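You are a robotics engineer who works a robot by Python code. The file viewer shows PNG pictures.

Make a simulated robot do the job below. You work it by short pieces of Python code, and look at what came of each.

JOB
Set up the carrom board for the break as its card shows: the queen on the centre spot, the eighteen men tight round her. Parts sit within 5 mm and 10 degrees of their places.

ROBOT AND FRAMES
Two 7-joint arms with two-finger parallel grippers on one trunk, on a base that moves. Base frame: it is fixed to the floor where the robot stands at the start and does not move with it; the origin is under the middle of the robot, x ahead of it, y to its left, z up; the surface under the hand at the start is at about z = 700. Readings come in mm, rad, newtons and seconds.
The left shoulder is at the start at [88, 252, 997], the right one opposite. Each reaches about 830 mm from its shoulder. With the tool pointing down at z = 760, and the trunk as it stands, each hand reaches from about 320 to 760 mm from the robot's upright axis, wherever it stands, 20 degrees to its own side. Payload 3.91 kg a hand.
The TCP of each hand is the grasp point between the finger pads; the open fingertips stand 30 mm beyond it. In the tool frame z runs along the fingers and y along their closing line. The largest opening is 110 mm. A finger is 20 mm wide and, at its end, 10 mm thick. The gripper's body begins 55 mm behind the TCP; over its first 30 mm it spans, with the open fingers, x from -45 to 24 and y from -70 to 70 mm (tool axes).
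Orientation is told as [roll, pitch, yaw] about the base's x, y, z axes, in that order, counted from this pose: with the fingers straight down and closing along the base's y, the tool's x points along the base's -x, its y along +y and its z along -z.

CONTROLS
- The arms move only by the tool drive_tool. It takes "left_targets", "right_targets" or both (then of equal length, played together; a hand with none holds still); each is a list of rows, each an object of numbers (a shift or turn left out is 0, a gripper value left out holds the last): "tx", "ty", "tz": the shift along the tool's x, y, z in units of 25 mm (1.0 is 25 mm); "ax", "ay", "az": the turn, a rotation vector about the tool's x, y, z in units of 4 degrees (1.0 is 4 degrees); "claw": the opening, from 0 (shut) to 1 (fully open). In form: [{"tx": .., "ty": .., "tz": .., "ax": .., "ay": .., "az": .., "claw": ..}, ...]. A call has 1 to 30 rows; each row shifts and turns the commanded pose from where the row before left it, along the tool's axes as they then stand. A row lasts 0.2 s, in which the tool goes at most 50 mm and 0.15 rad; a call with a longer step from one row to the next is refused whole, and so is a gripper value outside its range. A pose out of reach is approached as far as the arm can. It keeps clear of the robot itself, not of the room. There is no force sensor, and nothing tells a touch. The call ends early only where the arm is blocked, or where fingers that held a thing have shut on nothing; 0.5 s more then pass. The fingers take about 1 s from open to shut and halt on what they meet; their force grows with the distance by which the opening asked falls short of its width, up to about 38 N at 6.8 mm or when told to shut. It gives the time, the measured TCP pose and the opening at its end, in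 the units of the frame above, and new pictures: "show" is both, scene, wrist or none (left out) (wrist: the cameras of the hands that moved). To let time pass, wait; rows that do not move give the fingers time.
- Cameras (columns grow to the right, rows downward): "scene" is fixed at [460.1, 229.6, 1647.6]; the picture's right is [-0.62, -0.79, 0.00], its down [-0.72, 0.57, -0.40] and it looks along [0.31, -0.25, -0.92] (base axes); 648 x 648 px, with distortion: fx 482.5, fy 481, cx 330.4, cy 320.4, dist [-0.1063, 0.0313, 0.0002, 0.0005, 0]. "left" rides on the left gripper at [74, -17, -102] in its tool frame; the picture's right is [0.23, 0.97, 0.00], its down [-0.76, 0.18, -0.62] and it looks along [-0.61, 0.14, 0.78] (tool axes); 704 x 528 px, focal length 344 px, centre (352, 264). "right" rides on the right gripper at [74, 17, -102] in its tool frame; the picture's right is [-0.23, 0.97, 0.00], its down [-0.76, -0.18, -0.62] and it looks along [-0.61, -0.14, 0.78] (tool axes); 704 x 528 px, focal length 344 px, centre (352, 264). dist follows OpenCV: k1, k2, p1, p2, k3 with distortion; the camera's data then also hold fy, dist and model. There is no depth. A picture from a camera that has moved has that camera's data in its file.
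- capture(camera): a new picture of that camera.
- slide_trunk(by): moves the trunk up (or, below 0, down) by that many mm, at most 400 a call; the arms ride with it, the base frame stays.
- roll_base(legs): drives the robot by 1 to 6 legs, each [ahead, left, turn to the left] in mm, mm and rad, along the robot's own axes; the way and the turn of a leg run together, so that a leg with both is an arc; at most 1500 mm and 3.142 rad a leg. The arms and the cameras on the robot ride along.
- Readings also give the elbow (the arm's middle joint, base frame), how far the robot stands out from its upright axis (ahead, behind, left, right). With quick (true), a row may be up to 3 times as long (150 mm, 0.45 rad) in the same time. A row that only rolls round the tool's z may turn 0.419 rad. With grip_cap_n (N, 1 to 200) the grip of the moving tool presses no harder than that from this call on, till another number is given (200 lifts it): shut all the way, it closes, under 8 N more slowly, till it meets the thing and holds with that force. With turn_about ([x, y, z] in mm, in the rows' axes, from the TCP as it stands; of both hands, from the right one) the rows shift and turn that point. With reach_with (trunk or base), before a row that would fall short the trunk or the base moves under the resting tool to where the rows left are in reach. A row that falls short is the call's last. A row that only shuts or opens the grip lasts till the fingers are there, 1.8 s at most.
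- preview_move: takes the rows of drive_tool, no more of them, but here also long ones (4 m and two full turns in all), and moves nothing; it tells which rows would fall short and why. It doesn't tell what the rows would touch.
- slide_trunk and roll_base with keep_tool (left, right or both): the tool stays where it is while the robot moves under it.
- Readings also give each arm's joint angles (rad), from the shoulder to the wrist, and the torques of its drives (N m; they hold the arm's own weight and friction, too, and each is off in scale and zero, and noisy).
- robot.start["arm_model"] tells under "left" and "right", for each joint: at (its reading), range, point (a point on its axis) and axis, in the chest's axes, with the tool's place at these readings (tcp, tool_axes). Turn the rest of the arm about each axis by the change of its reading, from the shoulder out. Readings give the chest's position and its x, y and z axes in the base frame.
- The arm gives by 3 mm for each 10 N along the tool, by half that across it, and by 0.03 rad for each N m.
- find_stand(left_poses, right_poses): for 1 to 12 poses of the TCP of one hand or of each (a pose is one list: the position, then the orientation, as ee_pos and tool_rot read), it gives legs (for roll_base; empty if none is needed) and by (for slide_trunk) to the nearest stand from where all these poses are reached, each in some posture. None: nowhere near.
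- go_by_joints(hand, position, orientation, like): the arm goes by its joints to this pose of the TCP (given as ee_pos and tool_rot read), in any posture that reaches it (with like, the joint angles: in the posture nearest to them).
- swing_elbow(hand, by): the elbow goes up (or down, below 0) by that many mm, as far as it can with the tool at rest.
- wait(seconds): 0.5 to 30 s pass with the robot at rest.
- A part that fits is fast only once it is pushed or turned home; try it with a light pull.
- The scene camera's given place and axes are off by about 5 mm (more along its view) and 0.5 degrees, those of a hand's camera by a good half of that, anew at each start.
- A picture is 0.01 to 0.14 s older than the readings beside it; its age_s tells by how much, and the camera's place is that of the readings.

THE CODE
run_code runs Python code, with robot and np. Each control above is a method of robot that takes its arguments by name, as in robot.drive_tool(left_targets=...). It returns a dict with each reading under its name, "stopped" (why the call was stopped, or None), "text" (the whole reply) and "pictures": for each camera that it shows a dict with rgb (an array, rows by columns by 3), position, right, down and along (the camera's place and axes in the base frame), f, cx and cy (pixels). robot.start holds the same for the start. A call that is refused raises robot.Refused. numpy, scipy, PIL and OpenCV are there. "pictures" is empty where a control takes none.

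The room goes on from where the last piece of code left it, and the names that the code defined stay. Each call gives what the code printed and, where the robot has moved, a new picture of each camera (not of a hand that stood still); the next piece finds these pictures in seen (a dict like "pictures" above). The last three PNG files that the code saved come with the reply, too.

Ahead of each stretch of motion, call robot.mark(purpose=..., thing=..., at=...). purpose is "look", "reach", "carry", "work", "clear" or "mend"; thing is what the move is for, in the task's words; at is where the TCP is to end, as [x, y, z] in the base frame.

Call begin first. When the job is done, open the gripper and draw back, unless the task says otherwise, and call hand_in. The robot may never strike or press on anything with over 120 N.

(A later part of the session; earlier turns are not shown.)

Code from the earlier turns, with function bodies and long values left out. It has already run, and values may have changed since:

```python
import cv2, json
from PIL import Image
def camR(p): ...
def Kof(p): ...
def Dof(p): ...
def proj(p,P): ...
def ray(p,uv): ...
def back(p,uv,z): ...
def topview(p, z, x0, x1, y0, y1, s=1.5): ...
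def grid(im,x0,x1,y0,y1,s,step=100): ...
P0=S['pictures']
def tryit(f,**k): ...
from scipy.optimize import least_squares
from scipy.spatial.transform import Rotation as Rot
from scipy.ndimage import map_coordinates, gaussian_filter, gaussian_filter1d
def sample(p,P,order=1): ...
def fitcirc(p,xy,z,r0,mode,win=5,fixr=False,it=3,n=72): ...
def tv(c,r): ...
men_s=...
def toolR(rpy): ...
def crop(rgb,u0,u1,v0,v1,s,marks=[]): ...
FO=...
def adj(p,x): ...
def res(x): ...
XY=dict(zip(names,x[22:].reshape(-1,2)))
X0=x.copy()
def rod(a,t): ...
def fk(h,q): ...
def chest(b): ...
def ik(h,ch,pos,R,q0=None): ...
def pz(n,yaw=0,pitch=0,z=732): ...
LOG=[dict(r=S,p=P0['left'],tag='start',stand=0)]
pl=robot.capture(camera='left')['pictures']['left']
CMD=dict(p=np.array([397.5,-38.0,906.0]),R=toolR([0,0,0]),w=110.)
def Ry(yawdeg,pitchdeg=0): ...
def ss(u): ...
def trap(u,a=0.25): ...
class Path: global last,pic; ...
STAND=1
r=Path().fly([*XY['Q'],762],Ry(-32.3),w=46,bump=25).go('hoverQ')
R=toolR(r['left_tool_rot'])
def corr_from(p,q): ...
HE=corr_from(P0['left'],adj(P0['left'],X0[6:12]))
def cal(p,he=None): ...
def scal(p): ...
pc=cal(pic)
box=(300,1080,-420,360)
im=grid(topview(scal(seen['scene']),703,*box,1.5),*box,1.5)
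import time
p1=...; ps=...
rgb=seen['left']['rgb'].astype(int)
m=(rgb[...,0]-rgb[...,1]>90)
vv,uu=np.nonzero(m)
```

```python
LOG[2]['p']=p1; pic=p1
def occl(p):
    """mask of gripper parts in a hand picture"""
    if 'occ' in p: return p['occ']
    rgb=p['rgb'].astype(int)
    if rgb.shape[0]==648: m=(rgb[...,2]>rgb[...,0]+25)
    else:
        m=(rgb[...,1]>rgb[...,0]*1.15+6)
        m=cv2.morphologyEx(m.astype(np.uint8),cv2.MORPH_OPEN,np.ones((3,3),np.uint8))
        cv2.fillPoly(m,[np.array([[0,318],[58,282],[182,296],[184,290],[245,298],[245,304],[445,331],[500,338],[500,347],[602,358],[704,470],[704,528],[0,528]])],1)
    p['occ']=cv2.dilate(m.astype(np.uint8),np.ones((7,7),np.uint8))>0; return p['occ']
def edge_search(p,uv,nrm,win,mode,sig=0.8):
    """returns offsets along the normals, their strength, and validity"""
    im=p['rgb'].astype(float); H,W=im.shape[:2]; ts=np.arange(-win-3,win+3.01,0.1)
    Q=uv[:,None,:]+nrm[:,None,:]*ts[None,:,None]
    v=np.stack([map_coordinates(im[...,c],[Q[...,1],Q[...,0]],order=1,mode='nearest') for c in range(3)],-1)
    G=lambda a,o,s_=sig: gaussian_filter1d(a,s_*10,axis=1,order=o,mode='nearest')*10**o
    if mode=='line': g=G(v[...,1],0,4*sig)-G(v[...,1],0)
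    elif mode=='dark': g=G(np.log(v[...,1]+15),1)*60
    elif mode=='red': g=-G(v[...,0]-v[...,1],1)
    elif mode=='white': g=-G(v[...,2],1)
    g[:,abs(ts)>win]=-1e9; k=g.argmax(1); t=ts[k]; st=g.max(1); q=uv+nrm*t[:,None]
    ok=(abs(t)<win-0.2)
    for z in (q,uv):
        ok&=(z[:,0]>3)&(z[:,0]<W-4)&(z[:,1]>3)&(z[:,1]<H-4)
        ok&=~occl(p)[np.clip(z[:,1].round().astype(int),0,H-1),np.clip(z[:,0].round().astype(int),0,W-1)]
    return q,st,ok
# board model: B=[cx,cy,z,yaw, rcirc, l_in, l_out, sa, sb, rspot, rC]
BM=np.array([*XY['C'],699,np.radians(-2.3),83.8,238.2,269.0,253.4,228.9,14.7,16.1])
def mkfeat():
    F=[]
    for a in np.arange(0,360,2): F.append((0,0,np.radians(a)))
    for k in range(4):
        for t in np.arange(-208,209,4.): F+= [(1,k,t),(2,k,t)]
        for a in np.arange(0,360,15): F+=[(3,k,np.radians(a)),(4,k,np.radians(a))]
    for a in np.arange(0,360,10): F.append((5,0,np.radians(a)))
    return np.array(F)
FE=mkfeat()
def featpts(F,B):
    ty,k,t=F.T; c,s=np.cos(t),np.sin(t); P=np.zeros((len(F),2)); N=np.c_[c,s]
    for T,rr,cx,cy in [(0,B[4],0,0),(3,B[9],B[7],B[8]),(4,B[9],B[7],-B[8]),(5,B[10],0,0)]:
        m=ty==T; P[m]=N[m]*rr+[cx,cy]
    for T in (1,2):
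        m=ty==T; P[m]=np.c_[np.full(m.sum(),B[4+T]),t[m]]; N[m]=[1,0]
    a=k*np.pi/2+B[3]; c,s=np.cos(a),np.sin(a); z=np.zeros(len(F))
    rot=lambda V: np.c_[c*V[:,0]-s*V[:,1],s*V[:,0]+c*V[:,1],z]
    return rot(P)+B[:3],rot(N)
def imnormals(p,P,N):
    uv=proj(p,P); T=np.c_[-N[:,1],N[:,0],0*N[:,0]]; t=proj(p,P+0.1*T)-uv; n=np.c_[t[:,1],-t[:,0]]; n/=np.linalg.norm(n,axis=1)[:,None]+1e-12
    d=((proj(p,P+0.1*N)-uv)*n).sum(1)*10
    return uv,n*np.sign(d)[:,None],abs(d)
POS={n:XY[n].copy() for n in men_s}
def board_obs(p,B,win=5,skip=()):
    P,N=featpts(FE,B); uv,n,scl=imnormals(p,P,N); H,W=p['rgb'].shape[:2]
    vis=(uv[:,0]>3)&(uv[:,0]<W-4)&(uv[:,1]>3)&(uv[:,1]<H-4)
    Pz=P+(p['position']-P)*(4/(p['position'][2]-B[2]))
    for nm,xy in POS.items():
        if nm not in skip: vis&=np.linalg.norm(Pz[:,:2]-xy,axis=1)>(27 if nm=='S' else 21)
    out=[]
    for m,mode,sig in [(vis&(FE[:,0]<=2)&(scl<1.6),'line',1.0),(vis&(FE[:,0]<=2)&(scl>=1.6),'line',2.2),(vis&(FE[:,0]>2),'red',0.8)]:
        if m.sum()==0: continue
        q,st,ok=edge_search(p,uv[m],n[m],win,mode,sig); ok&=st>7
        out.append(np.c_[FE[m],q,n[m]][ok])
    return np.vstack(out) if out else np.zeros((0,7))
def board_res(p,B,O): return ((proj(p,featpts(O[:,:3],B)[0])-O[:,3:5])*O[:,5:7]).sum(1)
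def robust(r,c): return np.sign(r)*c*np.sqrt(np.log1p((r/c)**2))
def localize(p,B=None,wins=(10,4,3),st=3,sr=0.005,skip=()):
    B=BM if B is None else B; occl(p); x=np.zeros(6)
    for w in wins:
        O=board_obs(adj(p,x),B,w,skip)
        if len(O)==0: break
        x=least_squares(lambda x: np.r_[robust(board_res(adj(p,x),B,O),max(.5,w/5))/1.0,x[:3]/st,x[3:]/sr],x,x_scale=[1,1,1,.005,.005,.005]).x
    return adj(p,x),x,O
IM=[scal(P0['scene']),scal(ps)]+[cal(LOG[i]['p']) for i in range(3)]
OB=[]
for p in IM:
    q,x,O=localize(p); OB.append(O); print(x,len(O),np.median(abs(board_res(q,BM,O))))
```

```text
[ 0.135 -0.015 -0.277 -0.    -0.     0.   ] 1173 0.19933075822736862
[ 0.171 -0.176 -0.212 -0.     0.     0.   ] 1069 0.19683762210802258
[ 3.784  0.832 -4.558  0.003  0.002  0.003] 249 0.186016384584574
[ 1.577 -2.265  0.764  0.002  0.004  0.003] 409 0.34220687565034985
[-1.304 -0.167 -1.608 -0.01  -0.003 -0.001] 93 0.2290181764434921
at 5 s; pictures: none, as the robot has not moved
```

```python
FOBS=[(0,110,FO['left']),(1,110,FO['left']),(2,45.6,np.array([[403.9,203.9],[390.3,240.4],[292.9,179.6]]))]
HX=np.r_[HE[0],Rot.from_matrix(HE[1]).as_rotvec()]; SX=X0[:6].copy(); FG=np.zeros(3)
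SOBS=OB[1]
for i in range(3): LOG[i]['O']=OB[2+i]
def he_of(h): return (h[:3],Rot.from_rotvec(h[3:6]).as_matrix())
def bundle(idx,fprior=1e-4):
    global HX,SX,BM,FG,HE
    def f(x,rep=False):
        he=he_of(x[:6]); B=x[12:23]; g=x[23:26]; r=[robust(board_res(adj(P0['scene'],x[6:12]),B,SOBS),0.5)/0.8]
        def cc(i):
            q=cal(LOG[i]['p'],he); q['f']=q['f']*(1+x[26]); return q
        for j,i in enumerate(idx):
            e=x[27+6*j:33+6*j]; rr=board_res(adj(cc(i),e),B,LOG[i]['O']); r+=[robust(rr,0.5)/0.7,e[:3]/0.6,e[3:]/0.002]
            if rep: print(i,LOG[i]['tag'],len(rr),np.median(abs(rr)).round(2),e[:3].round(2),(e[3:]*1000).round(1))
        for i,w,uv in FOBS:
            rd=LOG[i]['r']; R=toolR(rd['left_tool_rot']); t=np.array(rd['left_ee_pos']); a,b,c=10+g[0],w/2+g[1],30+g[2]
            pts=(np.array([[a,b,c],[-a,b,c],[a,-b,c],[-a,-b,c]])@R.T+t)[:len(uv)]
            rr=(proj(cc(i),pts)-uv); r.append((rr-rr.mean(0)).ravel()/0.5); r.append(rr.mean(0)/1.2)
            if rep: print('fing',rr.ravel().round(1))
        r+=[x[:3]/5,x[3:6]/0.007,x[6:9]/7,x[9:12]/0.009,g/[.7,.5,.3],x[26:27]/fprior,(B[4:]-BM[4:])/3]
        return np.concatenate(r)
    x=np.r_[HX,SX,BM,FG,0,np.zeros(6*len(idx))]
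    s=least_squares(f,x,x_scale='jac',max_nfev=40); x=s.x; f(x,True)
    sd=np.sqrt(np.diag(np.linalg.inv(s.jac.T@s.jac)))
    HX,SX,BM,FG=x[:6],x[6:12],x[12:23],x[23:26]; HE=he_of(HX)
    print('HX',HX,'\nSX',SX,'\nBM',BM,'yaw',np.degrees(BM[3]),'sd',sd[12:15],'FG',FG,'f',x[26])
bundle([0,1,2],0.01); bundle([0,1,2])
def scal(p): return adj(p,SX)
```

```text
0 start 249 0.05 [-0.18  0.39  0.22] [ 1.3 -0.1  0.6]
1 standA 409 0.05 [ 0.29 -0.02  0.06] [-0.9  0.   0.2]
2 hoverQ 93 0.04 [-0.12 -0.34 -0.24] [-0.8  0.1  0.2]
fing [ 1.9 -0.3  1.7  0.3  1.5 -0.4  1.6 -0.6]
fing [-0.7  0.2 -0.6  0.6 -0.6  0.6 -0.2  0.2]
fing [-1.  -0.6 -1.  -0.3 -0.8  0.2]
HX [ 3.566 -2.074  2.05   0.002 -0.008 -0.   ] 
SX [ 2.472 -2.618 -4.452 -0.005  0.006 -0.01 ] 
BM [688.809 -30.559 698.366  -0.041  84.077 238.771 270.61  254.221 229.62   14.701  16.045] yaw -2.3335012887176587 sd [0.859 0.731 0.978] FG [-0.308  0.665 -0.018] f 0.001281272621548304
0 start 249 0.05 [-0.22  0.4   0.22] [ 1.4 -0.   0.7]
1 standA 409 0.05 [ 0.28 -0.08  0.06] [-1.   0.1  0.1]
2 hoverQ 93 0.04 [-0.08 -0.3  -0.25] [-0.7  0.1  0.1]
fing [ 1.8 -0.3  1.7  0.3  1.4 -0.4  1.6 -0.6]
fing [-0.7  0.2 -0.6  0.7 -0.6  0.6 -0.2  0.2]
fing [-1.  -0.6 -1.  -0.3 -0.8  0.3]
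HX [ 3.577 -2.014  2.237  0.001 -0.008 -0.   ] 
SX [ 2.355 -2.525 -3.756 -0.005  0.006 -0.01 ] 
BM [688.891 -30.696 698.253  -0.041  84.17  238.979 270.84  254.437 229.816  14.711  16.058] yaw -2.333639091616249 sd [0.842 0.715 0.974] FG [-0.311  0.668 -0.018] f 1.0652840883031527e-06
at 5 s; pictures: none, as the robot has not moved
```

```python
SH=dict(r=15.0,h=7.5,c=1.2,ri=10.3)
def man_contour(p,c3,sh=None,n=72):
    """silhouette of a chamfered disc whose underside's centre is c3"""
    sh=sh or SH; a=np.arange(n)*2*np.pi/n; N=np.c_[np.cos(a),np.sin(a),0*a]; r,h,c=sh['r'],sh['h'],sh['c']
    cam=p['position']; best=None
    for rr,z in [(r-c,0),(r,c),(r,h-c),(r-c,h)]:
        P=c3+N*rr+[0,0,z]; Pm=cam+(P-cam)*((c3[2]+h/2-cam[2])/(P[:,2]-cam[2]))[:,None]; sup=(Pm*N).sum(1)
        if best is None: best=sup; PB=P.copy()
        else: m=sup>best; PB[m]=P[m]; best=np.maximum(best,sup)
    return PB,N
def ring_contour(p,c3,sh=None,n=72):
    sh=sh or SH; a=np.arange(n)*2*np.pi/n; N=np.c_[np.cos(a),np.sin(a),0*a]
    return c3+N*sh['ri']+[0,0,sh['h']-0.3],N
def man_obs(p,c3,col,win):
    P,N=man_contour(p,c3); uv,n,_=imnormals(p,P,N)
    q,st,ok=edge_search(p,uv,n,win,{'Q':'red','B':'dark','W':'white'}[col]); ok&=st>(3 if col=='W' else 8)
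    return q,n,ok
def fit_man(p,c3,col,wins=(9,4,2.5),freez=False,others=()):
    c3=np.array(c3,float); occl(p)
    for w in wins:
        q,n,ok=man_obs(p,c3,col,w)
        P,_=man_contour(p,c3)
        for o in others:
            cont=proj(p,man_contour(p,np.array(o,float))[0]).astype(np.float32)
            ok&=np.array([cv2.pointPolygonTest(cont,(float(u),float(v)),True)<-2.5 for u,v in proj(p,P)])
        if col=='W':
            uv2,n2,_=imnormals(p,*ring_contour(p,c3)); q2,st2,ok2=edge_search(p,uv2,n2,w,'line',0.6); ok2&=st2>4
        def f(x):
            cc=np.r_[x[:2],x[2] if freez else c3[2]]
            r=((proj(p,man_contour(p,cc)[0])-q)*n).sum(1)[ok]
            if col=='W': r=np.r_[r,((proj(p,ring_contour(p,cc)[0])-q2)*n2).sum(1)[ok2]]
            return np.r_[r,(x-c3)*0.01]
        s=least_squares(f,c3,loss='cauchy',f_scale=max(0.6,w/4)); c3=np.r_[s.x[:2],s.x[2] if freez else c3[2]]
    return c3,len(s.fun)-3,np.median(abs(s.fun))
L=[localize(cal(LOG[i]['p']),st=0.7,sr=0.002)[0] for i in range(3)]
q0=back(L[2],[227,102],702)[0]; print(q0)
items=[(2,'Q',q0[:2]),(2,'B3',XY['B3']),(1,'B5',XY['B5']),(1,'B4',XY['B4']),(1,'Q',XY['Q']),(0,'B5',XY['B5']),(1,'B3',XY['B3']),(1,'B2',XY['B2'])]
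ob=[]
for i,n,xy in items:
    c3,k,e=fit_man(L[i],[*xy,BM[2]],n[0]); print(i,n,c3,k,e); ob.append((i,c3,man_obs(L[i],c3,n[0],2.5)))
def f(x):
    sh=dict(r=x[0],h=x[1],c=x[2])
    return np.concatenate([((proj(L[i],man_contour(L[i],np.r_[x[3+2*j:5+2*j],BM[2]],sh)[0])-q)*n).sum(1)[ok] for j,(i,c3,(q,n,ok)) in enumerate(ob)])
s=least_squares(f,np.r_[15,7.5,1.2,np.array([o[1][:2] for o in ob]).ravel()],loss='cauchy',f_scale=0.4); print(s.x)
Image.fromarray(np.vstack([np.hstack([crop(pic['rgb'],180,280,55,150,7),crop(pic['rgb'],10,110,200,295,7)]),np.hstack([crop(pic['rgb'],220,320,0,60,7),crop(pic['rgb'],510,610,0,60,7)])])).save('c.png')
```

```text
[564.937 144.305 702.   ]
2 Q [565.381 144.576 698.253] 70 0.6918119037903003
2 B3 [601.254  16.083 698.253] 59 0.32007897388866624
1 B5 [502.917  54.469 698.253] 72 0.5320387056307991
1 B4 [567.298 -91.747 698.253] 72 0.6375134238510788
1 Q [618.675 182.516 698.253] 40 0.17638687305980186
0 B5 [502.85   54.348 698.253] 72 0.5161597775316943
1 B3 [601.326  15.571 698.253] 72 0.6322083137692522
1 B2 [639.246 -91.854 698.253] 35 0.28800071042295006
[ 14.411  15.498   5.949 564.927 145.848 599.417  21.128 500.163  52.688 563.81  -91.247 614.652 178.616 499.494  54.765 597.105  14.702 633.872
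 -91.184]
at 5 s; pictures: c.png
```

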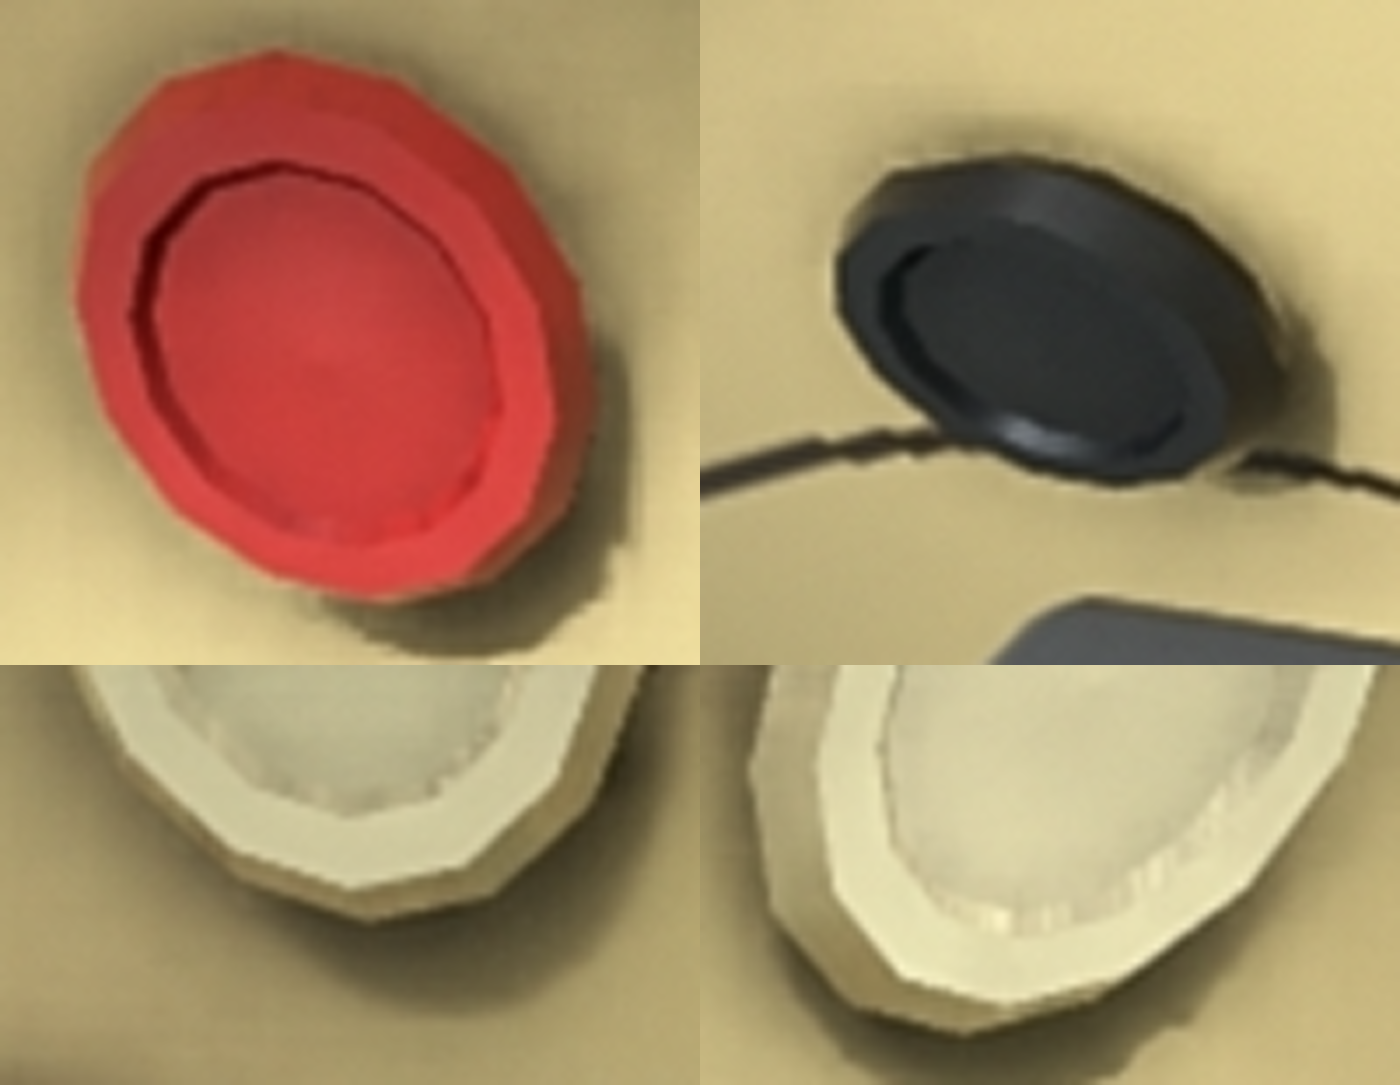

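```python
import inspect
def edge_search(p,uv,nrm,win,mode,sig=0.8):
    im=p['rgb'].astype(float); H,W=im.shape[:2]; ts=np.arange(-win-3,win+3.01,0.1)
    Q=uv[:,None,:]+nrm[:,None,:]*ts[None,:,None]
    v=np.stack([map_coordinates(im[...,c],[Q[...,1],Q[...,0]],order=1,mode='nearest') for c in range(3)],-1)
    G=lambda a,o,s_=sig: gaussian_filter1d(a,s_*10,axis=1,order=o,mode='nearest')*10**o
    if mode=='line': g=G(v[...,1],0,4*sig)-G(v[...,1],0)
    elif mode=='dark': g=G(np.minimum(v[...,0],150),1)
    elif mode=='red': g=-G(v[...,0]-v[...,1],1)
    elif mode=='white': g=-G(v[...,2],1)
    g[:,abs(ts)>win]=-1e9; k=g.argmax(1); t=ts[k]; st=g.max(1); q=uv+nrm*t[:,None]
    ok=(abs(t)<win-0.2)
    for z in (q,uv):
        ok&=(z[:,0]>3)&(z[:,0]<W-4)&(z[:,1]>3)&(z[:,1]<H-4)
        ok&=~occl(p)[np.clip(z[:,1].round().astype(int),0,H-1),np.clip(z[:,0].round().astype(int),0,W-1)]
    return q,st,ok
SH=dict(r=14.7,h=7.5,rt=13.3,rb=13.8,zm=3.5,ri=10.3)
def man_contour(p,c3,sh=None,n=72):
    sh=sh or SH; a=np.arange(n)*2*np.pi/n; N=np.c_[np.cos(a),np.sin(a),0*a]; h=sh['h']
    cam=p['position']; best=None
    for rr,z in [(sh['rb'],0),(sh['r'],sh['zm']),(sh['rt'],h)]:
        P=c3+N*rr+[0,0,z]; Pm=cam+(P-cam)*((c3[2]+h/2-cam[2])/(P[:,2]-cam[2]))[:,None]; sup=(Pm*N).sum(1)
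        if best is None: best=sup; PB=P.copy()
        else: m=sup>best; PB[m]=P[m]; best=np.maximum(best,sup)
    return PB,N
PR=[localize(adj(P0['right'],X0[12:18]))[0],scal(ps)]
L5=L+PR
items=[(2,'Q'),(4,'Q'),(2,'B3'),(1,'B3'),(4,'B3'),(0,'B3'),(1,'B5'),(0,'B5'),(3,'B5'),(4,'B5'),(1,'B4'),(3,'B4'),(4,'B4'),(3,'B2'),(4,'B2')]
POS['Q']=q0[:2]; nm=['Q','B3','B5','B4','B2']; ob=[]
for i,n in items:
    if i==3: L5[3]['occ']=np.zeros((528,704),bool)
    c3,k,e=fit_man(L5[i],[*POS[n],BM[2]],n[0],wins=(4,2.5)); print(i,n,c3,k,round(e,2)); ob.append((i,nm.index(n),man_obs(L5[i],c3,n[0],2.5)))
def f(x):
    sh=dict(r=x[0],h=x[1],rt=x[2],rb=x[3],zm=x[4])
    return np.concatenate([((proj(L5[i],man_contour(L5[i],np.r_[x[5+2*j:7+2*j],BM[2]],sh)[0])-q)*n).sum(1)[ok] for (i,j,(q,n,ok)) in ob]+[(x[:5]-[14.7,7.5,13.3,13.8,3.5])*0.2])
s=least_squares(f,np.r_[14.7,7.5,13.3,13.8,3.5,np.array([POS[n] for n in nm]).ravel()],loss='cauchy',f_scale=0.4); print(s.x,np.median(abs(s.fun)))
box=(545,585,124,164)
Image.fromarray(grid(topview(L[2],BM[2]+7.5,*box,25),*box,25,5)).save('c.png')
```

```text
2 Q [564.811 143.964 698.253] 61 0.61
4 Q [568.716 147.002 698.253] 61 0.11
2 B3 [600.545  15.691 698.253] 69 0.26
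1 B3 [601.088  15.602 698.253] 71 0.21
4 B3 [600.673  15.864 698.253] 70 0.11
0 B3 [600.628  16.198 698.253] 14 0.08
1 B5 [502.746  54.2   698.253] 72 0.13
0 B5 [502.792  54.051 698.253] 72 0.19
3 B5 [502.717  54.674 698.253] 72 0.21
4 B5 [502.242  54.412 698.253] 72 0.4
1 B4 [567.295 -91.774 698.253] 72 0.18
3 B4 [566.863 -91.292 698.253] 72 0.13
4 B4 [566.769 -91.311 698.253] 72 0.2
3 B2 [638.486 -91.325 698.253] 72 0.17
4 B2 [637.753 -91.42  698.253] 70 0.12
[ 15.135   7.46   13.679  13.497   3.218 565.316 144.091 600.59   16.026 502.446  54.23  566.777 -91.505 637.94  -91.359] 0.17446039092452564
at 5 s; pictures: c.png
```

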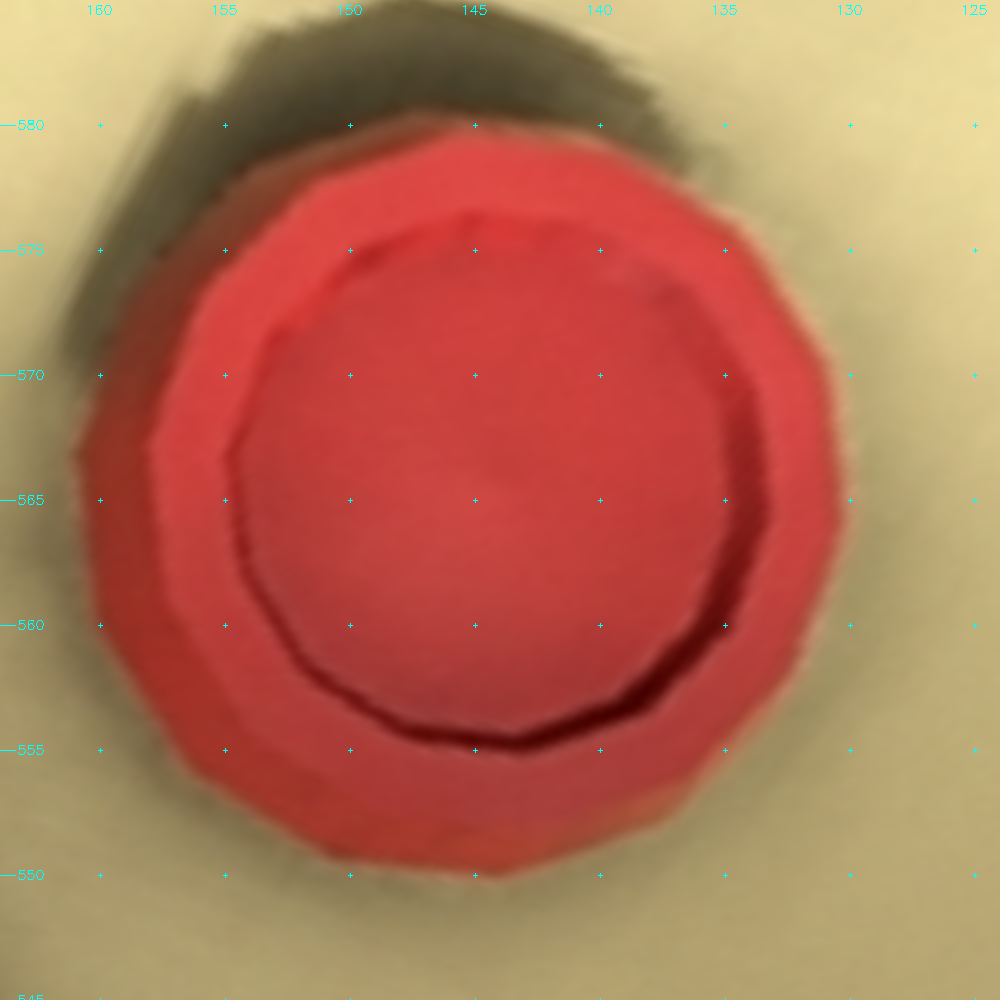

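```python
SH=dict(r=15.15,h=7.5,rt=13.7,rb=13.5,zm=3.3,ri=10.2)
print('old ages',ps['age_s'],p1['age_s'],seen['scene']['age_s'])
p2=robot.capture(camera='left')['pictures']['left']; ps2=robot.capture(camera='scene')['pictures']['scene']
print(p2['age_s'],ps2['age_s'],p2['position'],p1['position'])
print(fit_man(cal(p2),[*POS['Q'],BM[2]],'Q',wins=(14,5,2.5)),fit_man(scal(ps2),[*POS['Q'],BM[2]],'Q',wins=(5,2.5)))
Image.fromarray(p2['rgb']).save('l.png'); Image.fromarray(crop(ps2['rgb'],270,370,410,510,7)).save('s.png')
```

```text
old ages 0.128 0.102 0.128
0.102 0.128 [544.8 203.1 863.9] [544.8 203.1 863.9]
(array([565.441, 144.459, 698.253]), 66, np.float64(0.4649901578212536)) (array([568.994, 146.829, 698.253]), 59, np.float64(0.31387998249113647))
at 5 s; pictures: l.png, s.png
```

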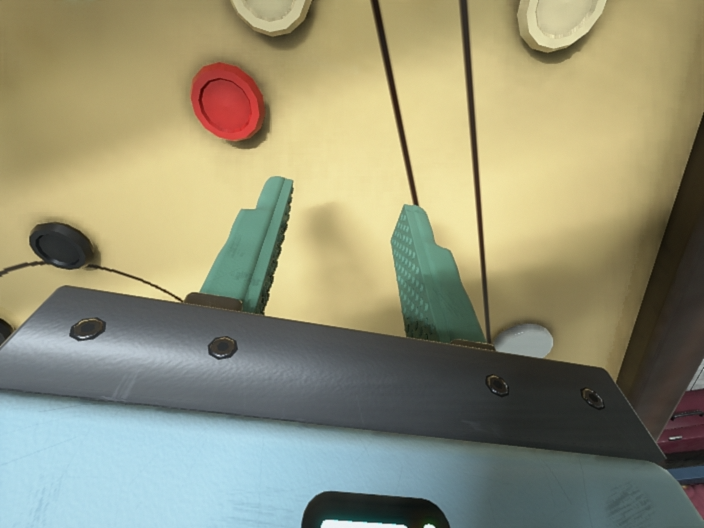

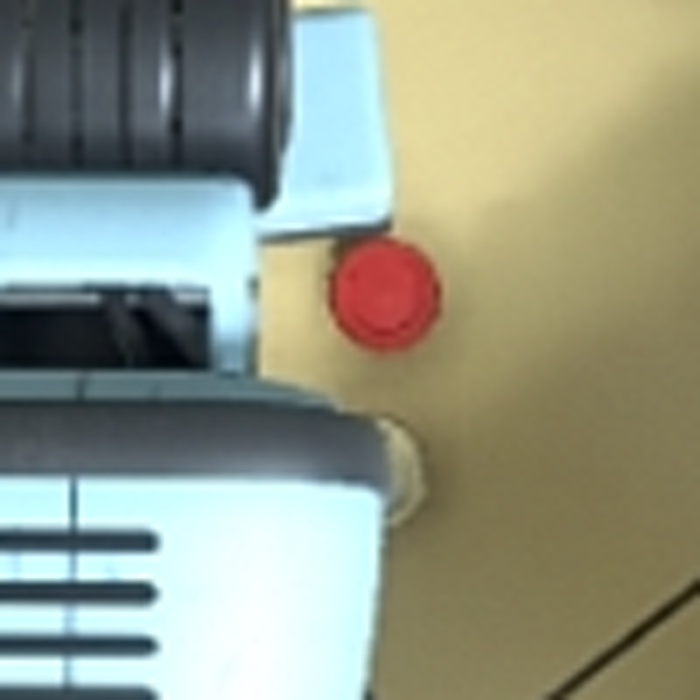

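```python
r=robot.wait(seconds=0.6); print(r['time_s'],r['left_ee_pos'],r['left_tool_rot'],r['left_width'])
p2=robot.capture(camera='left')['pictures']['left']; ps2=robot.capture(camera='scene')['pictures']['scene']
print(p2['age_s'],ps2['age_s'],p2['position'])
def redblob(p):
    rgb=p['rgb'].astype(int); m=((rgb[...,0]-rgb[...,1]>70)&(rgb[...,0]>2*rgb[...,1])).astype(np.uint8); m[340:]=0
    n,lab,st,cen=cv2.connectedComponentsWithStats(m); return cen[1+st[1:,4].argmax()]
q0=back(cal(p2),redblob(p2),BM[2]+4)[0]
print(fit_man(cal(p2),[*q0[:2],BM[2]],'Q',wins=(8,4,2.5)),fit_man(scal(ps2),[*q0[:2],BM[2]],'Q',wins=(5,2.5)))
```

```text
5.6 [615.8, 179.5, 761.7] [0.001, -0.003, -0.562] 45.3
0.102 0.095 [544.7 202.9 864.1]
(array([544.226, 130.487, 698.253]), 70, np.float64(0.6133237562971204)) (array([543.905, 129.938, 698.253]), 72, np.float64(0.346223754899936))
at 6 s; pictures: scene
```

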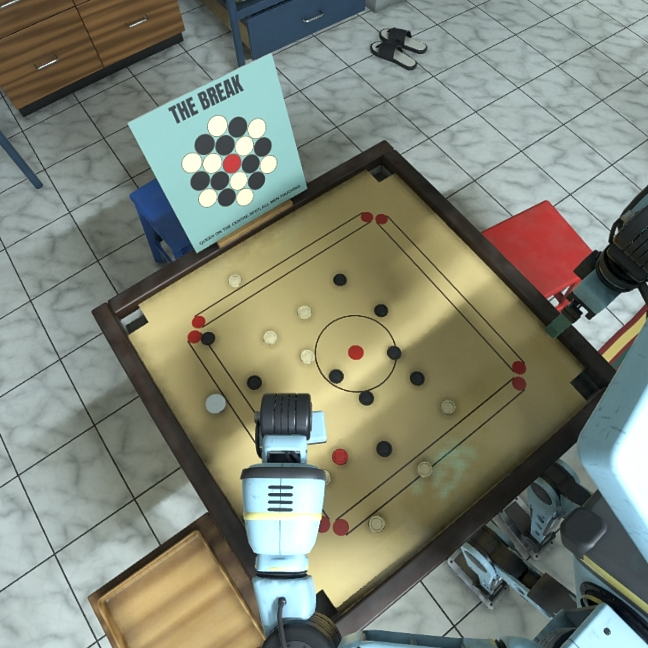

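```python
POS['Q']=np.array([544.1,130.3])
def update_ct():
    global CT
    T=[];Rs=[]
    for l in LOG:
        if l['p'] is None: continue
        R=toolR(l['r']['left_tool_rot']); T.append(R.T@(l['p']['position']-np.array(l['r']['left_ee_pos']))); Rs.append(camR(l['p'])@R)
    CT=(np.mean(T,0),Rot.from_matrix(np.array(Rs)).mean().as_matrix()); return np.std(T,0)
update_ct()
def tool_of(pc):
    """TCP pose from a calibrated (or localized) hand picture"""
    Rg=HE[1].T@camR(pc); pg=pc['position']-Rg.T@HE[0]; R=Rg.T@CT[1]
    return pg-R@CT[0],R
print(tool_of(L[2])[0],CMD['p'])
robot.mark(purpose="reach",thing="the queen",at=[544.1,130.3,731.])
off=CMD['p']-tool_of(L[2])[0]; g=np.r_[POS['Q']+off[:2],731.3]
r=Path().fly(g+[0,0,17],CMD['R'],w=44,bump=4).line(g,3).go('atQ')
pc=cal(pic); q,x,O=localize(pc,st=1.5,sr=0.003); LOG[-1]['O']=O; print(x,len(O),tool_of(q)[0],fit_man(q,[*POS['Q'],BM[2]],'Q'))
print(r['left_joint torques'])
bundle([0,1,2,3])
Image.fromarray(crop(pic['rgb'],240,460,140,290,6)).save('c.png')
```

```text
[616.295 179.897 761.164] [616.917 179.199 762.   ]
[3] atQ t=7.4 pos=[543.9, 130.0, 730.4] err=[-0.8  0.4 -0.9] rerr=[-0.001 -0.003  0.002] w=45.3 q=[ 1.9   0.98 -1.42  1.93  1.38 -1.53  0.39] stop=None
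[-0.611 -0.298  0.097 -0.     0.001 -0.   ] 96 [544.387 129.188 729.745] (array([543.914, 130.332, 698.253]), 68, np.float64(0.4105900517667369))
[13.92, 4.24, 8.25, 2.03, 0.2, -0.09, -0.1]
0 start 249 0.05 [-0.17  0.44  0.25] [ 1.5 -0.2  0.7]
1 standA 409 0.04 [ 0.38 -0.08  0.06] [-0.9 -0.1  0.2]
2 hoverQ 93 0.04 [ 0.14 -0.17 -0.31] [-0.6 -0.1  0.2]
3 atQ 96 0.0 [-0.36 -0.17  0.03] [-0.2  0.6 -0.4]
fing [ 1.9 -0.3  1.8  0.3  1.5 -0.4  1.7 -0.6]
fing [-0.6  0.2 -0.5  0.6 -0.5  0.6 -0.2  0.2]
fing [-1.  -0.7 -0.9 -0.4 -0.8  0.2]
HX [ 3.578 -1.99   2.26   0.001 -0.008 -0.   ] 
SX [ 2.594 -2.361 -3.342 -0.005  0.006 -0.011] 
BM [689.277 -30.719 698.047  -0.041  84.231 239.135 271.021 254.605 229.966  14.722  16.069] yaw -2.3374044230406725 sd [0.738 0.639 0.889] FG [-0.313  0.662 -0.017] f 2.294281759443324e-06
at 7 s; pictures: scene, left, c.png
```

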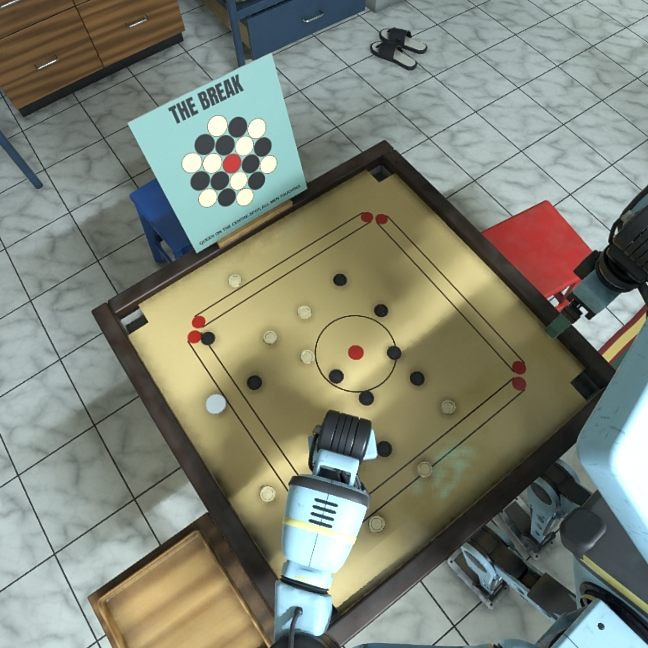

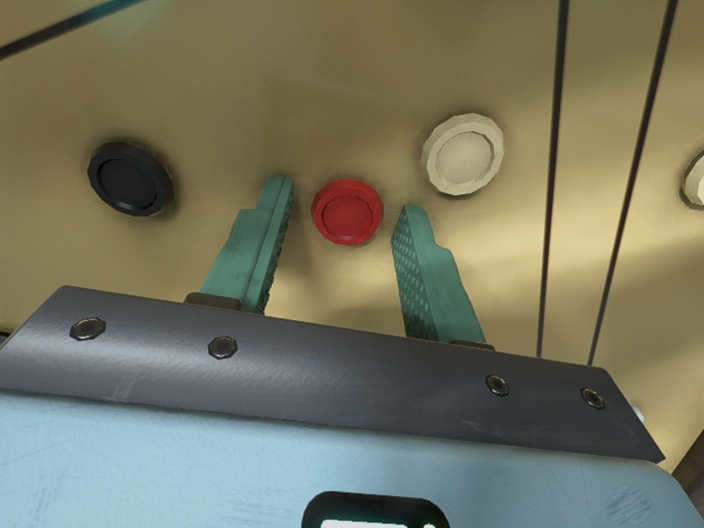

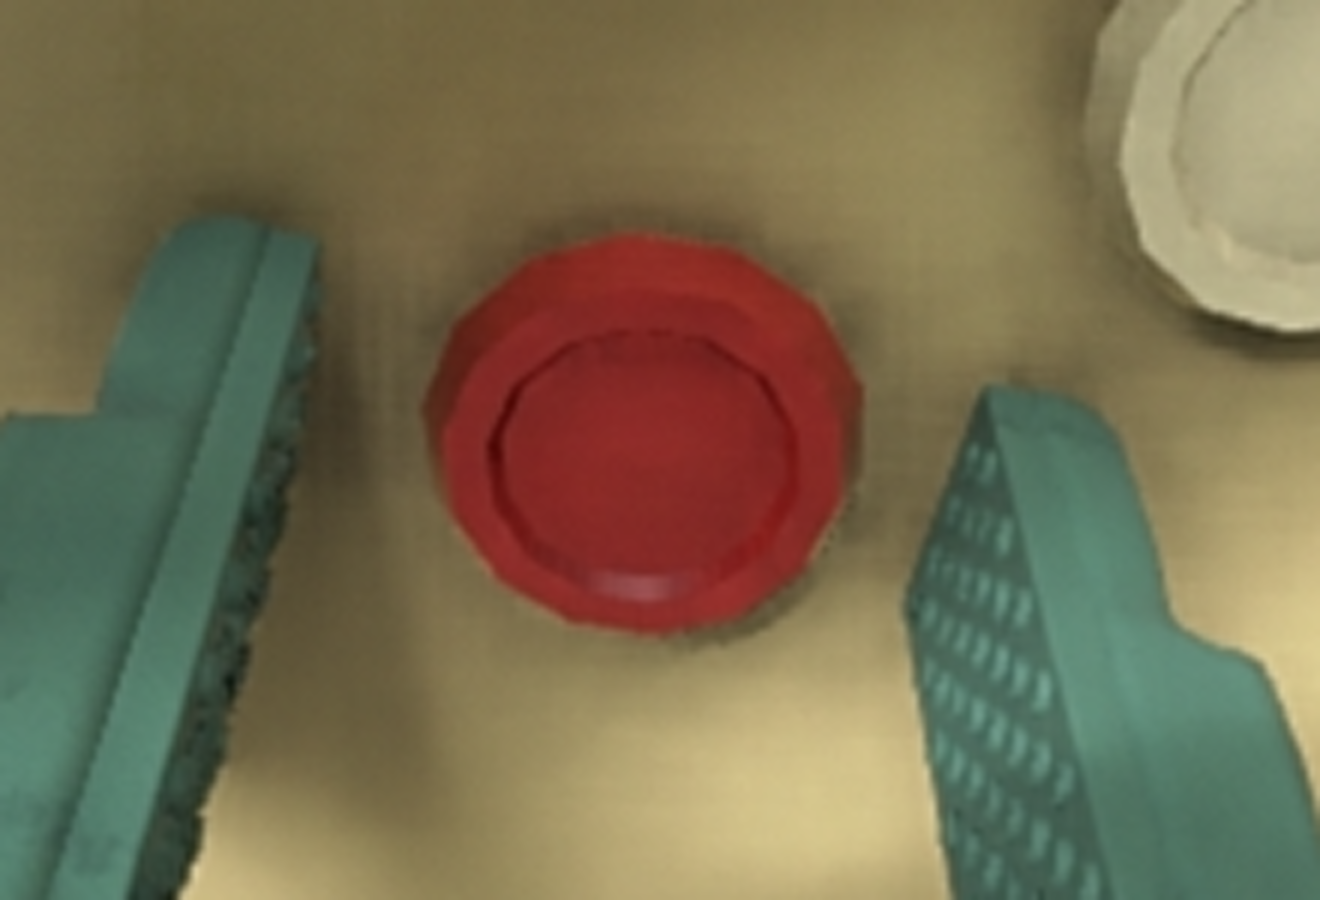

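```python
ZG=730.6
robot.mark(purpose="carry",thing="the queen",at=[float(BM[0]),float(BM[1]),ZG])
pa=Path(); g=np.r_[pa.p[:2],ZG]
pa.add(g).add(w=0).add(g+[0,0,5]).add(g+[0,0,17]).fly([BM[0]+.6,BM[1]-.3,ZG+16],CMD['R'])
r=pa.go('hoverC',grip_cap_n=12)
POS.pop('Q')
pc=cal(pic); q,x,O=localize(pc,st=1.5,sr=0.003); LOG[-1]['O']=O; tp,tR=tool_of(q); print(x,len(O),tp)
c3,k,e=fit_man(q,tp+tR@[0,0,31],'Q'); print(c3,k,e,tR.T@(c3-tp))
c3,k,e=fit_man(q,c3,'Q',freez=True); print(c3,k,e,tR.T@(c3-tp))
Image.fromarray(crop(pic['rgb'],240,460,140,290,6)).save('c.png')
```

```text
[4] hoverC t=11.0 pos=[688.8, -30.6, 747.9] err=[-1.1  0.4  1.3] rerr=[-0.002 -0.001  0.002] w=28.7 q=[ 2.01  0.31 -1.42  1.15  1.36 -1.58  0.26] stop=None
[ 1.341 -0.777  0.76  -0.001  0.003  0.   ] 114 [689.959 -30.708 746.476]
[688.758 -30.103 715.477] 33 0.22833176671390729 [ 1.361 -0.07  30.996]
[688.057 -29.874 716.587] 33 0.12212000160118074 [ 2.075 -0.252 29.887]
at 11 s; pictures: scene, left, c.png
```

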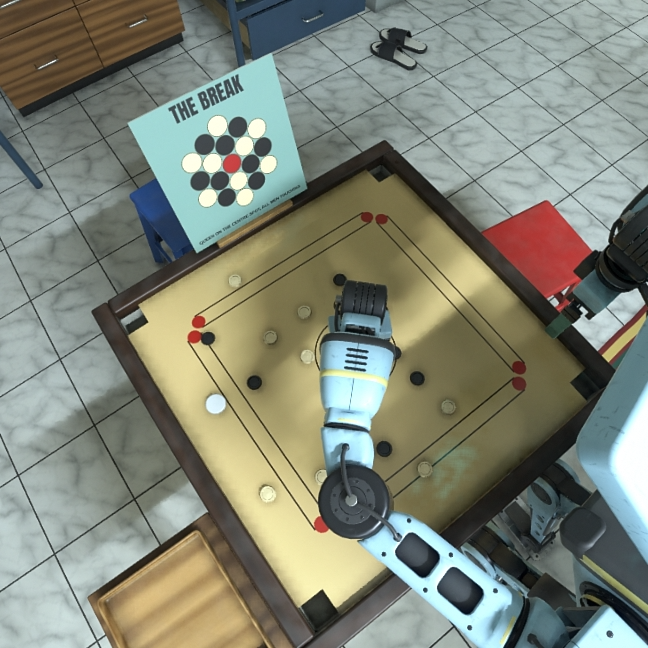

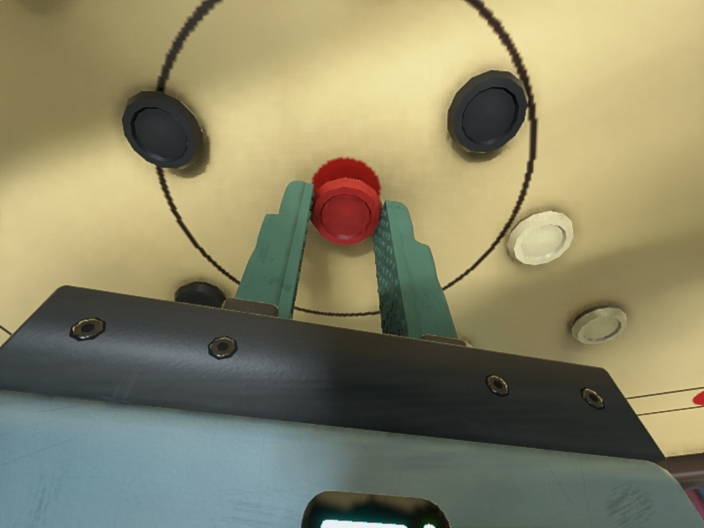

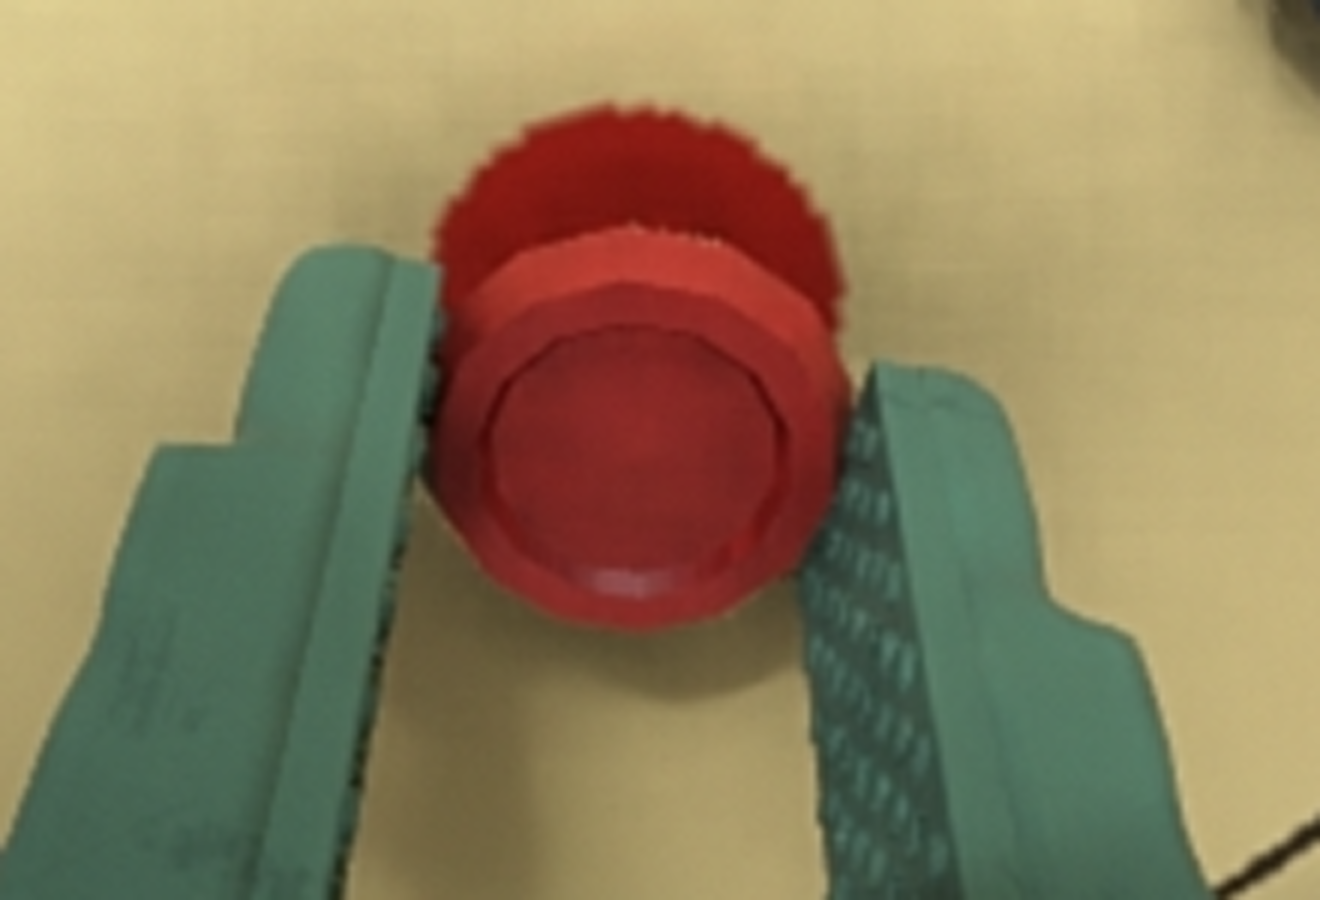

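```python
FOBS.append((4,28.9,np.array([[240+876.5/6-.5,140+360.5/6-.5]])))
print(update_ct()); bundle([0,1,2,3,4])
def look(p=None,**k):
    global LQ,TP,TR
    p=pic if p is None else p
    LQ,x,O=localize(cal(p),st=1.0,sr=0.0025,**k); TP,TR=tool_of(LQ)
    if LOG[-1]['p'] is p: LOG[-1]['O']=O; LOG[-1]['tp']=TP
    print('  loc',x[:3].round(1),(x[3:]*1e3).round(1),len(O),'tcp-cmd',(TP-CMD['p']).round(2),'rot',(1e3*Rot.from_matrix(TR@CMD['R'].T).as_rotvec()).round(1))
look()
c3,k,e=fit_man(LQ,TP+TR@[1,0,31],'Q',wins=(4,2.5)); print(c3,TR.T@(c3-TP))
g=np.r_[CMD['p'][:2]+BM[:2]-c3[:2],730.0]
r=Path().line(g,3).go('downC'); POS['Q']=BM[:2].copy(); look()
print(TP+TR@(np.array([1.3,0,31])),r['left_joint torques'])
Image.fromarray(crop(pic['rgb'],240,460,140,290,6)).save('c.png')
```

```text
[0.619 0.361 0.814]
0 start 249 0.05 [-0.18  0.52  0.23] [ 2.1 -0.2  0.7]
1 standA 409 0.05 [ 0.26  0.17 -0.25] [-0.1 -0.4  0.2]
2 hoverQ 93 0.05 [-0.05 -0.19 -0.36] [-0.5  0.1  0.3]
3 atQ 96 0.01 [-0.57 -0.12  0.06] [-0.2  0.5  0. ]
4 hoverC 114 0.13 [ 0.53 -0.36  0.35] [-1.4  0.8  0. ]
fing [ 2.3 -1.   2.2 -0.3  1.9 -1.1  2.1 -1.3]
fing [-0.2 -0.5 -0.1  0.  -0.1 -0.1  0.3 -0.5]
fing [-0.6 -1.3 -0.5 -1.  -0.4 -0.5]
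fing [-1.4  1.9]
HX [ 3.51  -1.583  2.249  0.    -0.008 -0.001] 
SX [ 2.642 -2.544 -4.45  -0.005  0.006 -0.011] 
BM [688.819 -30.62  698.408  -0.041  84.037 238.759 270.601 254.218 229.624  14.698  16.286] yaw -2.3673781374993164 sd [0.588 0.508 0.801] FG [-0.314  0.681 -0.018] f 3.965782873747251e-06
  loc [ 0.6 -0.4  0.4] [-1.2  1.   0. ] 114 tcp-cmd [-0.77  0.59  0.19] rot [-2.6 -1.   2.1]
[688.154 -29.928 715.785] [ 1.138 -0.034 30.997]
[5] downC t=11.9 pos=[690.5, -31.2, 730.8] err=[-0.   0.5  0.8] rerr=[-0.002 -0.002  0.002] w=28.7 q=[ 1.98  0.3  -1.42  1.13  1.35 -1.55  0.25] stop=None
  loc [-1.  -1.   0.7] [ 0.  -1.1 -1.1] 78 tcp-cmd [0.16 0.01 0.82] rot [-1.7 -3.1  1.7]
[689.695 -31.061 699.815] [19.88, 0.73, 6.9, 2.07, 0.13, 0.02, -0.11]
at 12 s; pictures: scene, left, c.png
```

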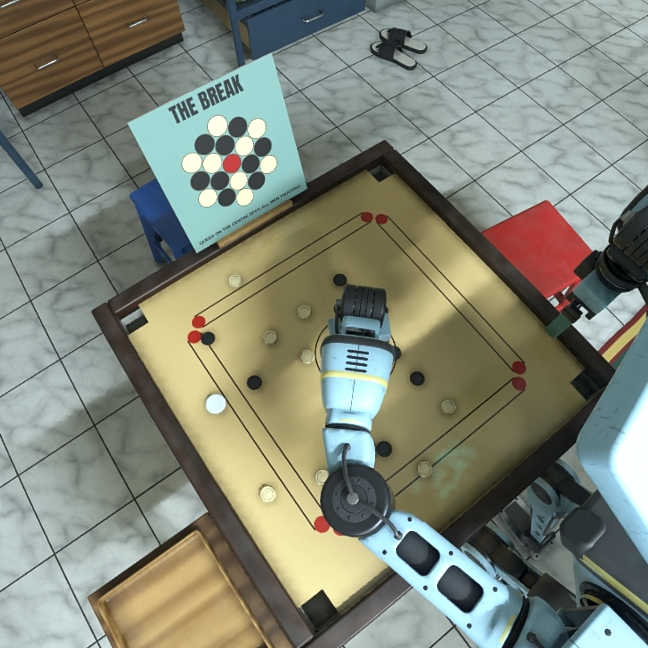

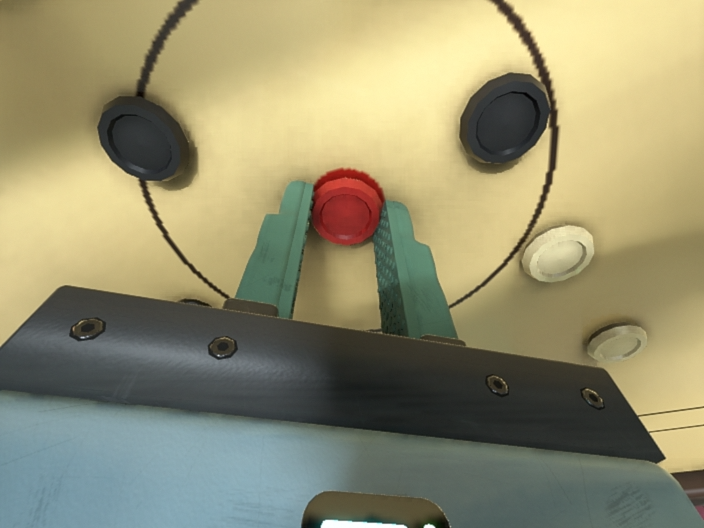

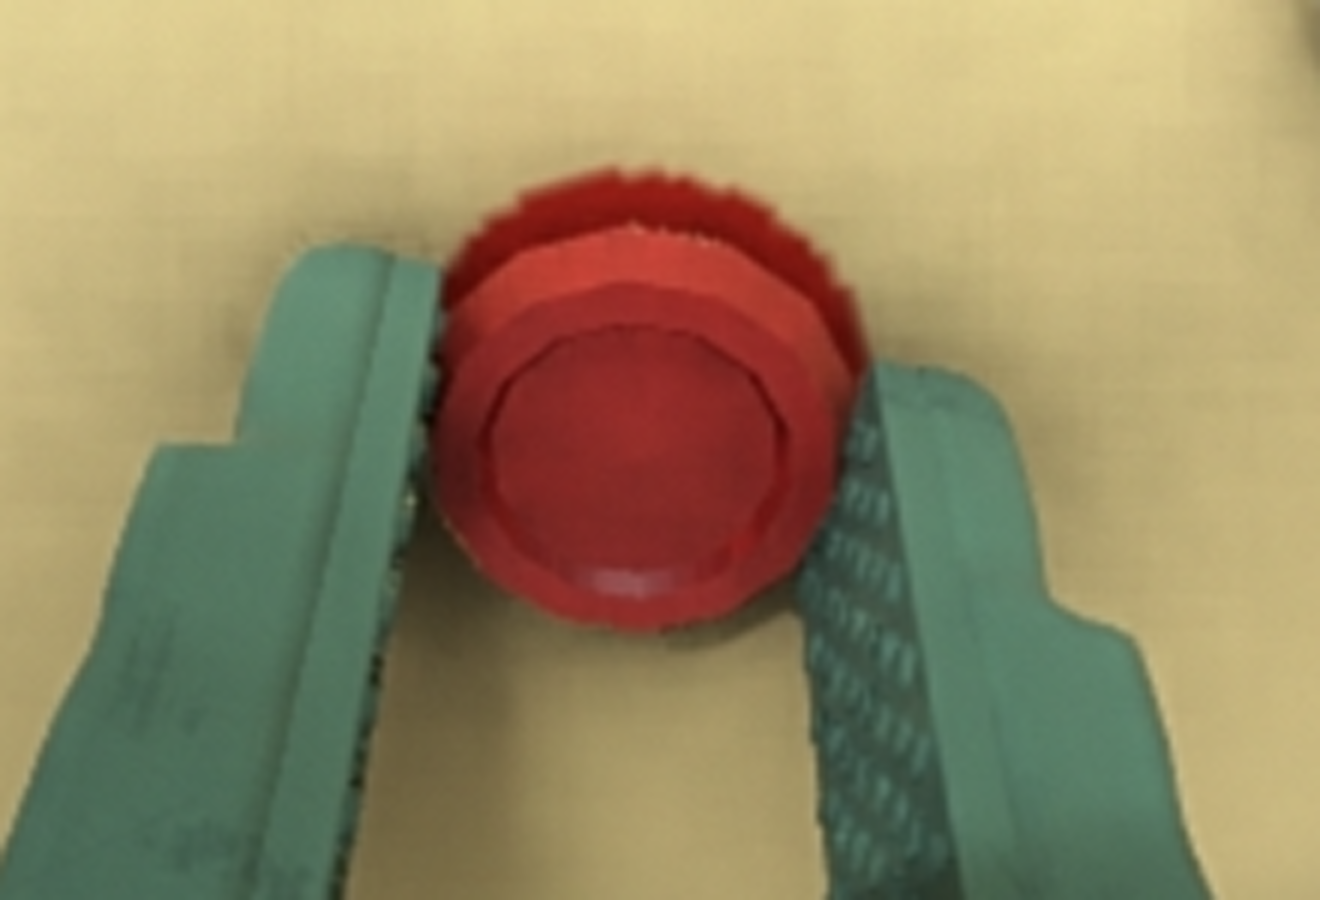

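```python
PITCH=31.0
def slotpos(s):
    if s=='C': return BM[:2].copy()
    k=int(s[1]); rr,a={'I':(PITCH,60*k),'E':(PITCH*3**.5,30+60*k),'K':(2*PITCH,60*k)}[s[0]]
    a=np.radians(a)+BM[3]; return BM[:2]+rr*np.array([np.cos(a),np.sin(a)])
def RB(yaw,pitch=0): return Ry(yaw+np.degrees(BM[3]),pitch)
def fl(v): return [round(float(a),1) for a in v]
def what(n): return {'Q':'the queen','B':'a black man','W':'a white man'}[n[0]]
sq=scal(ps2)
for n in POS:
    if n not in('Q','S','W4','W5'):
        c3,k,e=fit_man(sq,[*POS[n],BM[2]],n[0],wins=(2.5,2)); print(n,(c3[:2]-POS[n]).round(1),end='; '); POS[n]=c3[:2]
q3=localize(cal(LOG[3]['p']),st=1,sr=.0025)[0]; print(fit_man(q3,[*POS['W4'],BM[2]],'W'),POS['W4'])
g=CMD['p']+[-0.7,0.4,-1.4]
Path().add(g).add(w=38).go('relC'); look(); print(fit_man(LQ,[*POS['Q'],BM[2]],'Q',wins=(3,2)))
Image.fromarray(crop(pic['rgb'],240,460,140,290,6)).save('c.png')
print(fit_man(LQ,[*POS['B1'],BM[2]],'B'),POS['B1'])
R=RB(-30); t=np.r_[POS['B1'],729.2]-R@[2,0,0]
robot.mark(purpose="reach",thing="a black man",at=fl(t))
Path().add(g+[0,0,6]).add(g+[0,0,17],w=44).fly(t+[0,0,17],R).go('hoverB1'); look()
print(fit_man(LQ,[*POS['B1'],BM[2]],'B'))
```

```text
W1 [0.9 1.4]; W2 [-0.6  0.2]; W3 [ 0.5 -1.1]; W6 [ 1.5 -0.4]; W7 [ 1.8 -0. ]; W8 [ 1.1 -0.2]; W9 [-0.3 -1.5]; B1 [1.4 0.3]; B2 [ 0.3 -0. ]; B3 [1.6 0.1]; B4 [0.4 0. ]; B5 [0.3 0.6]; B6 [ 0.9 -0.4]; B7 [1.7 0.7]; B8 [ 1.6 -0.5]; B9 [2.  0.7]; (array([535.019, 179.626, 698.408]), 122, np.float64(0.4748951728331746)) [533.074 177.352]
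[6] relC t=12.6 pos=[688.8, -31.5, 730.1] err=[-1.  -0.2  1.5] rerr=[-0.002 -0.002  0.002] w=37.9 q=[ 1.98  0.3  -1.42  1.14  1.35 -1.55  0.26] stop=None
  loc [-0.5 -0.1 -0.6] [ 0.6 -0.2 -0.3] 74 tcp-cmd [-0.34 -0.52  1.31] rot [-2.1 -3.9  3.3]
(array([689.654, -31.469, 698.408]), 46, np.float64(0.23378442064387647))
(array([673.457,  34.332, 698.408]), 68, np.float64(0.3693687537248426)) [673.729  34.332]
[7] hoverB1 t=14.2 pos=[674.0, 32.7, 747.5] err=[-1.4 -0.6  1.3] rerr=[-0.004 -0.004  0.003] w=43.7 q=[ 1.99  0.5  -1.41  1.31  1.38 -1.58  0.24] stop=None
  loc [ 0.  -1.3 -0.4] [ 0.6 -0.8 -0.4] 107 tcp-cmd [-0.26 -0.56  1.11] rot [-3.7 -4.   2.8]
(array([673.66 ,  34.407, 698.408]), 72, np.float64(0.2960632882741663))
at 14 s; pictures: scene, left, c.png
```

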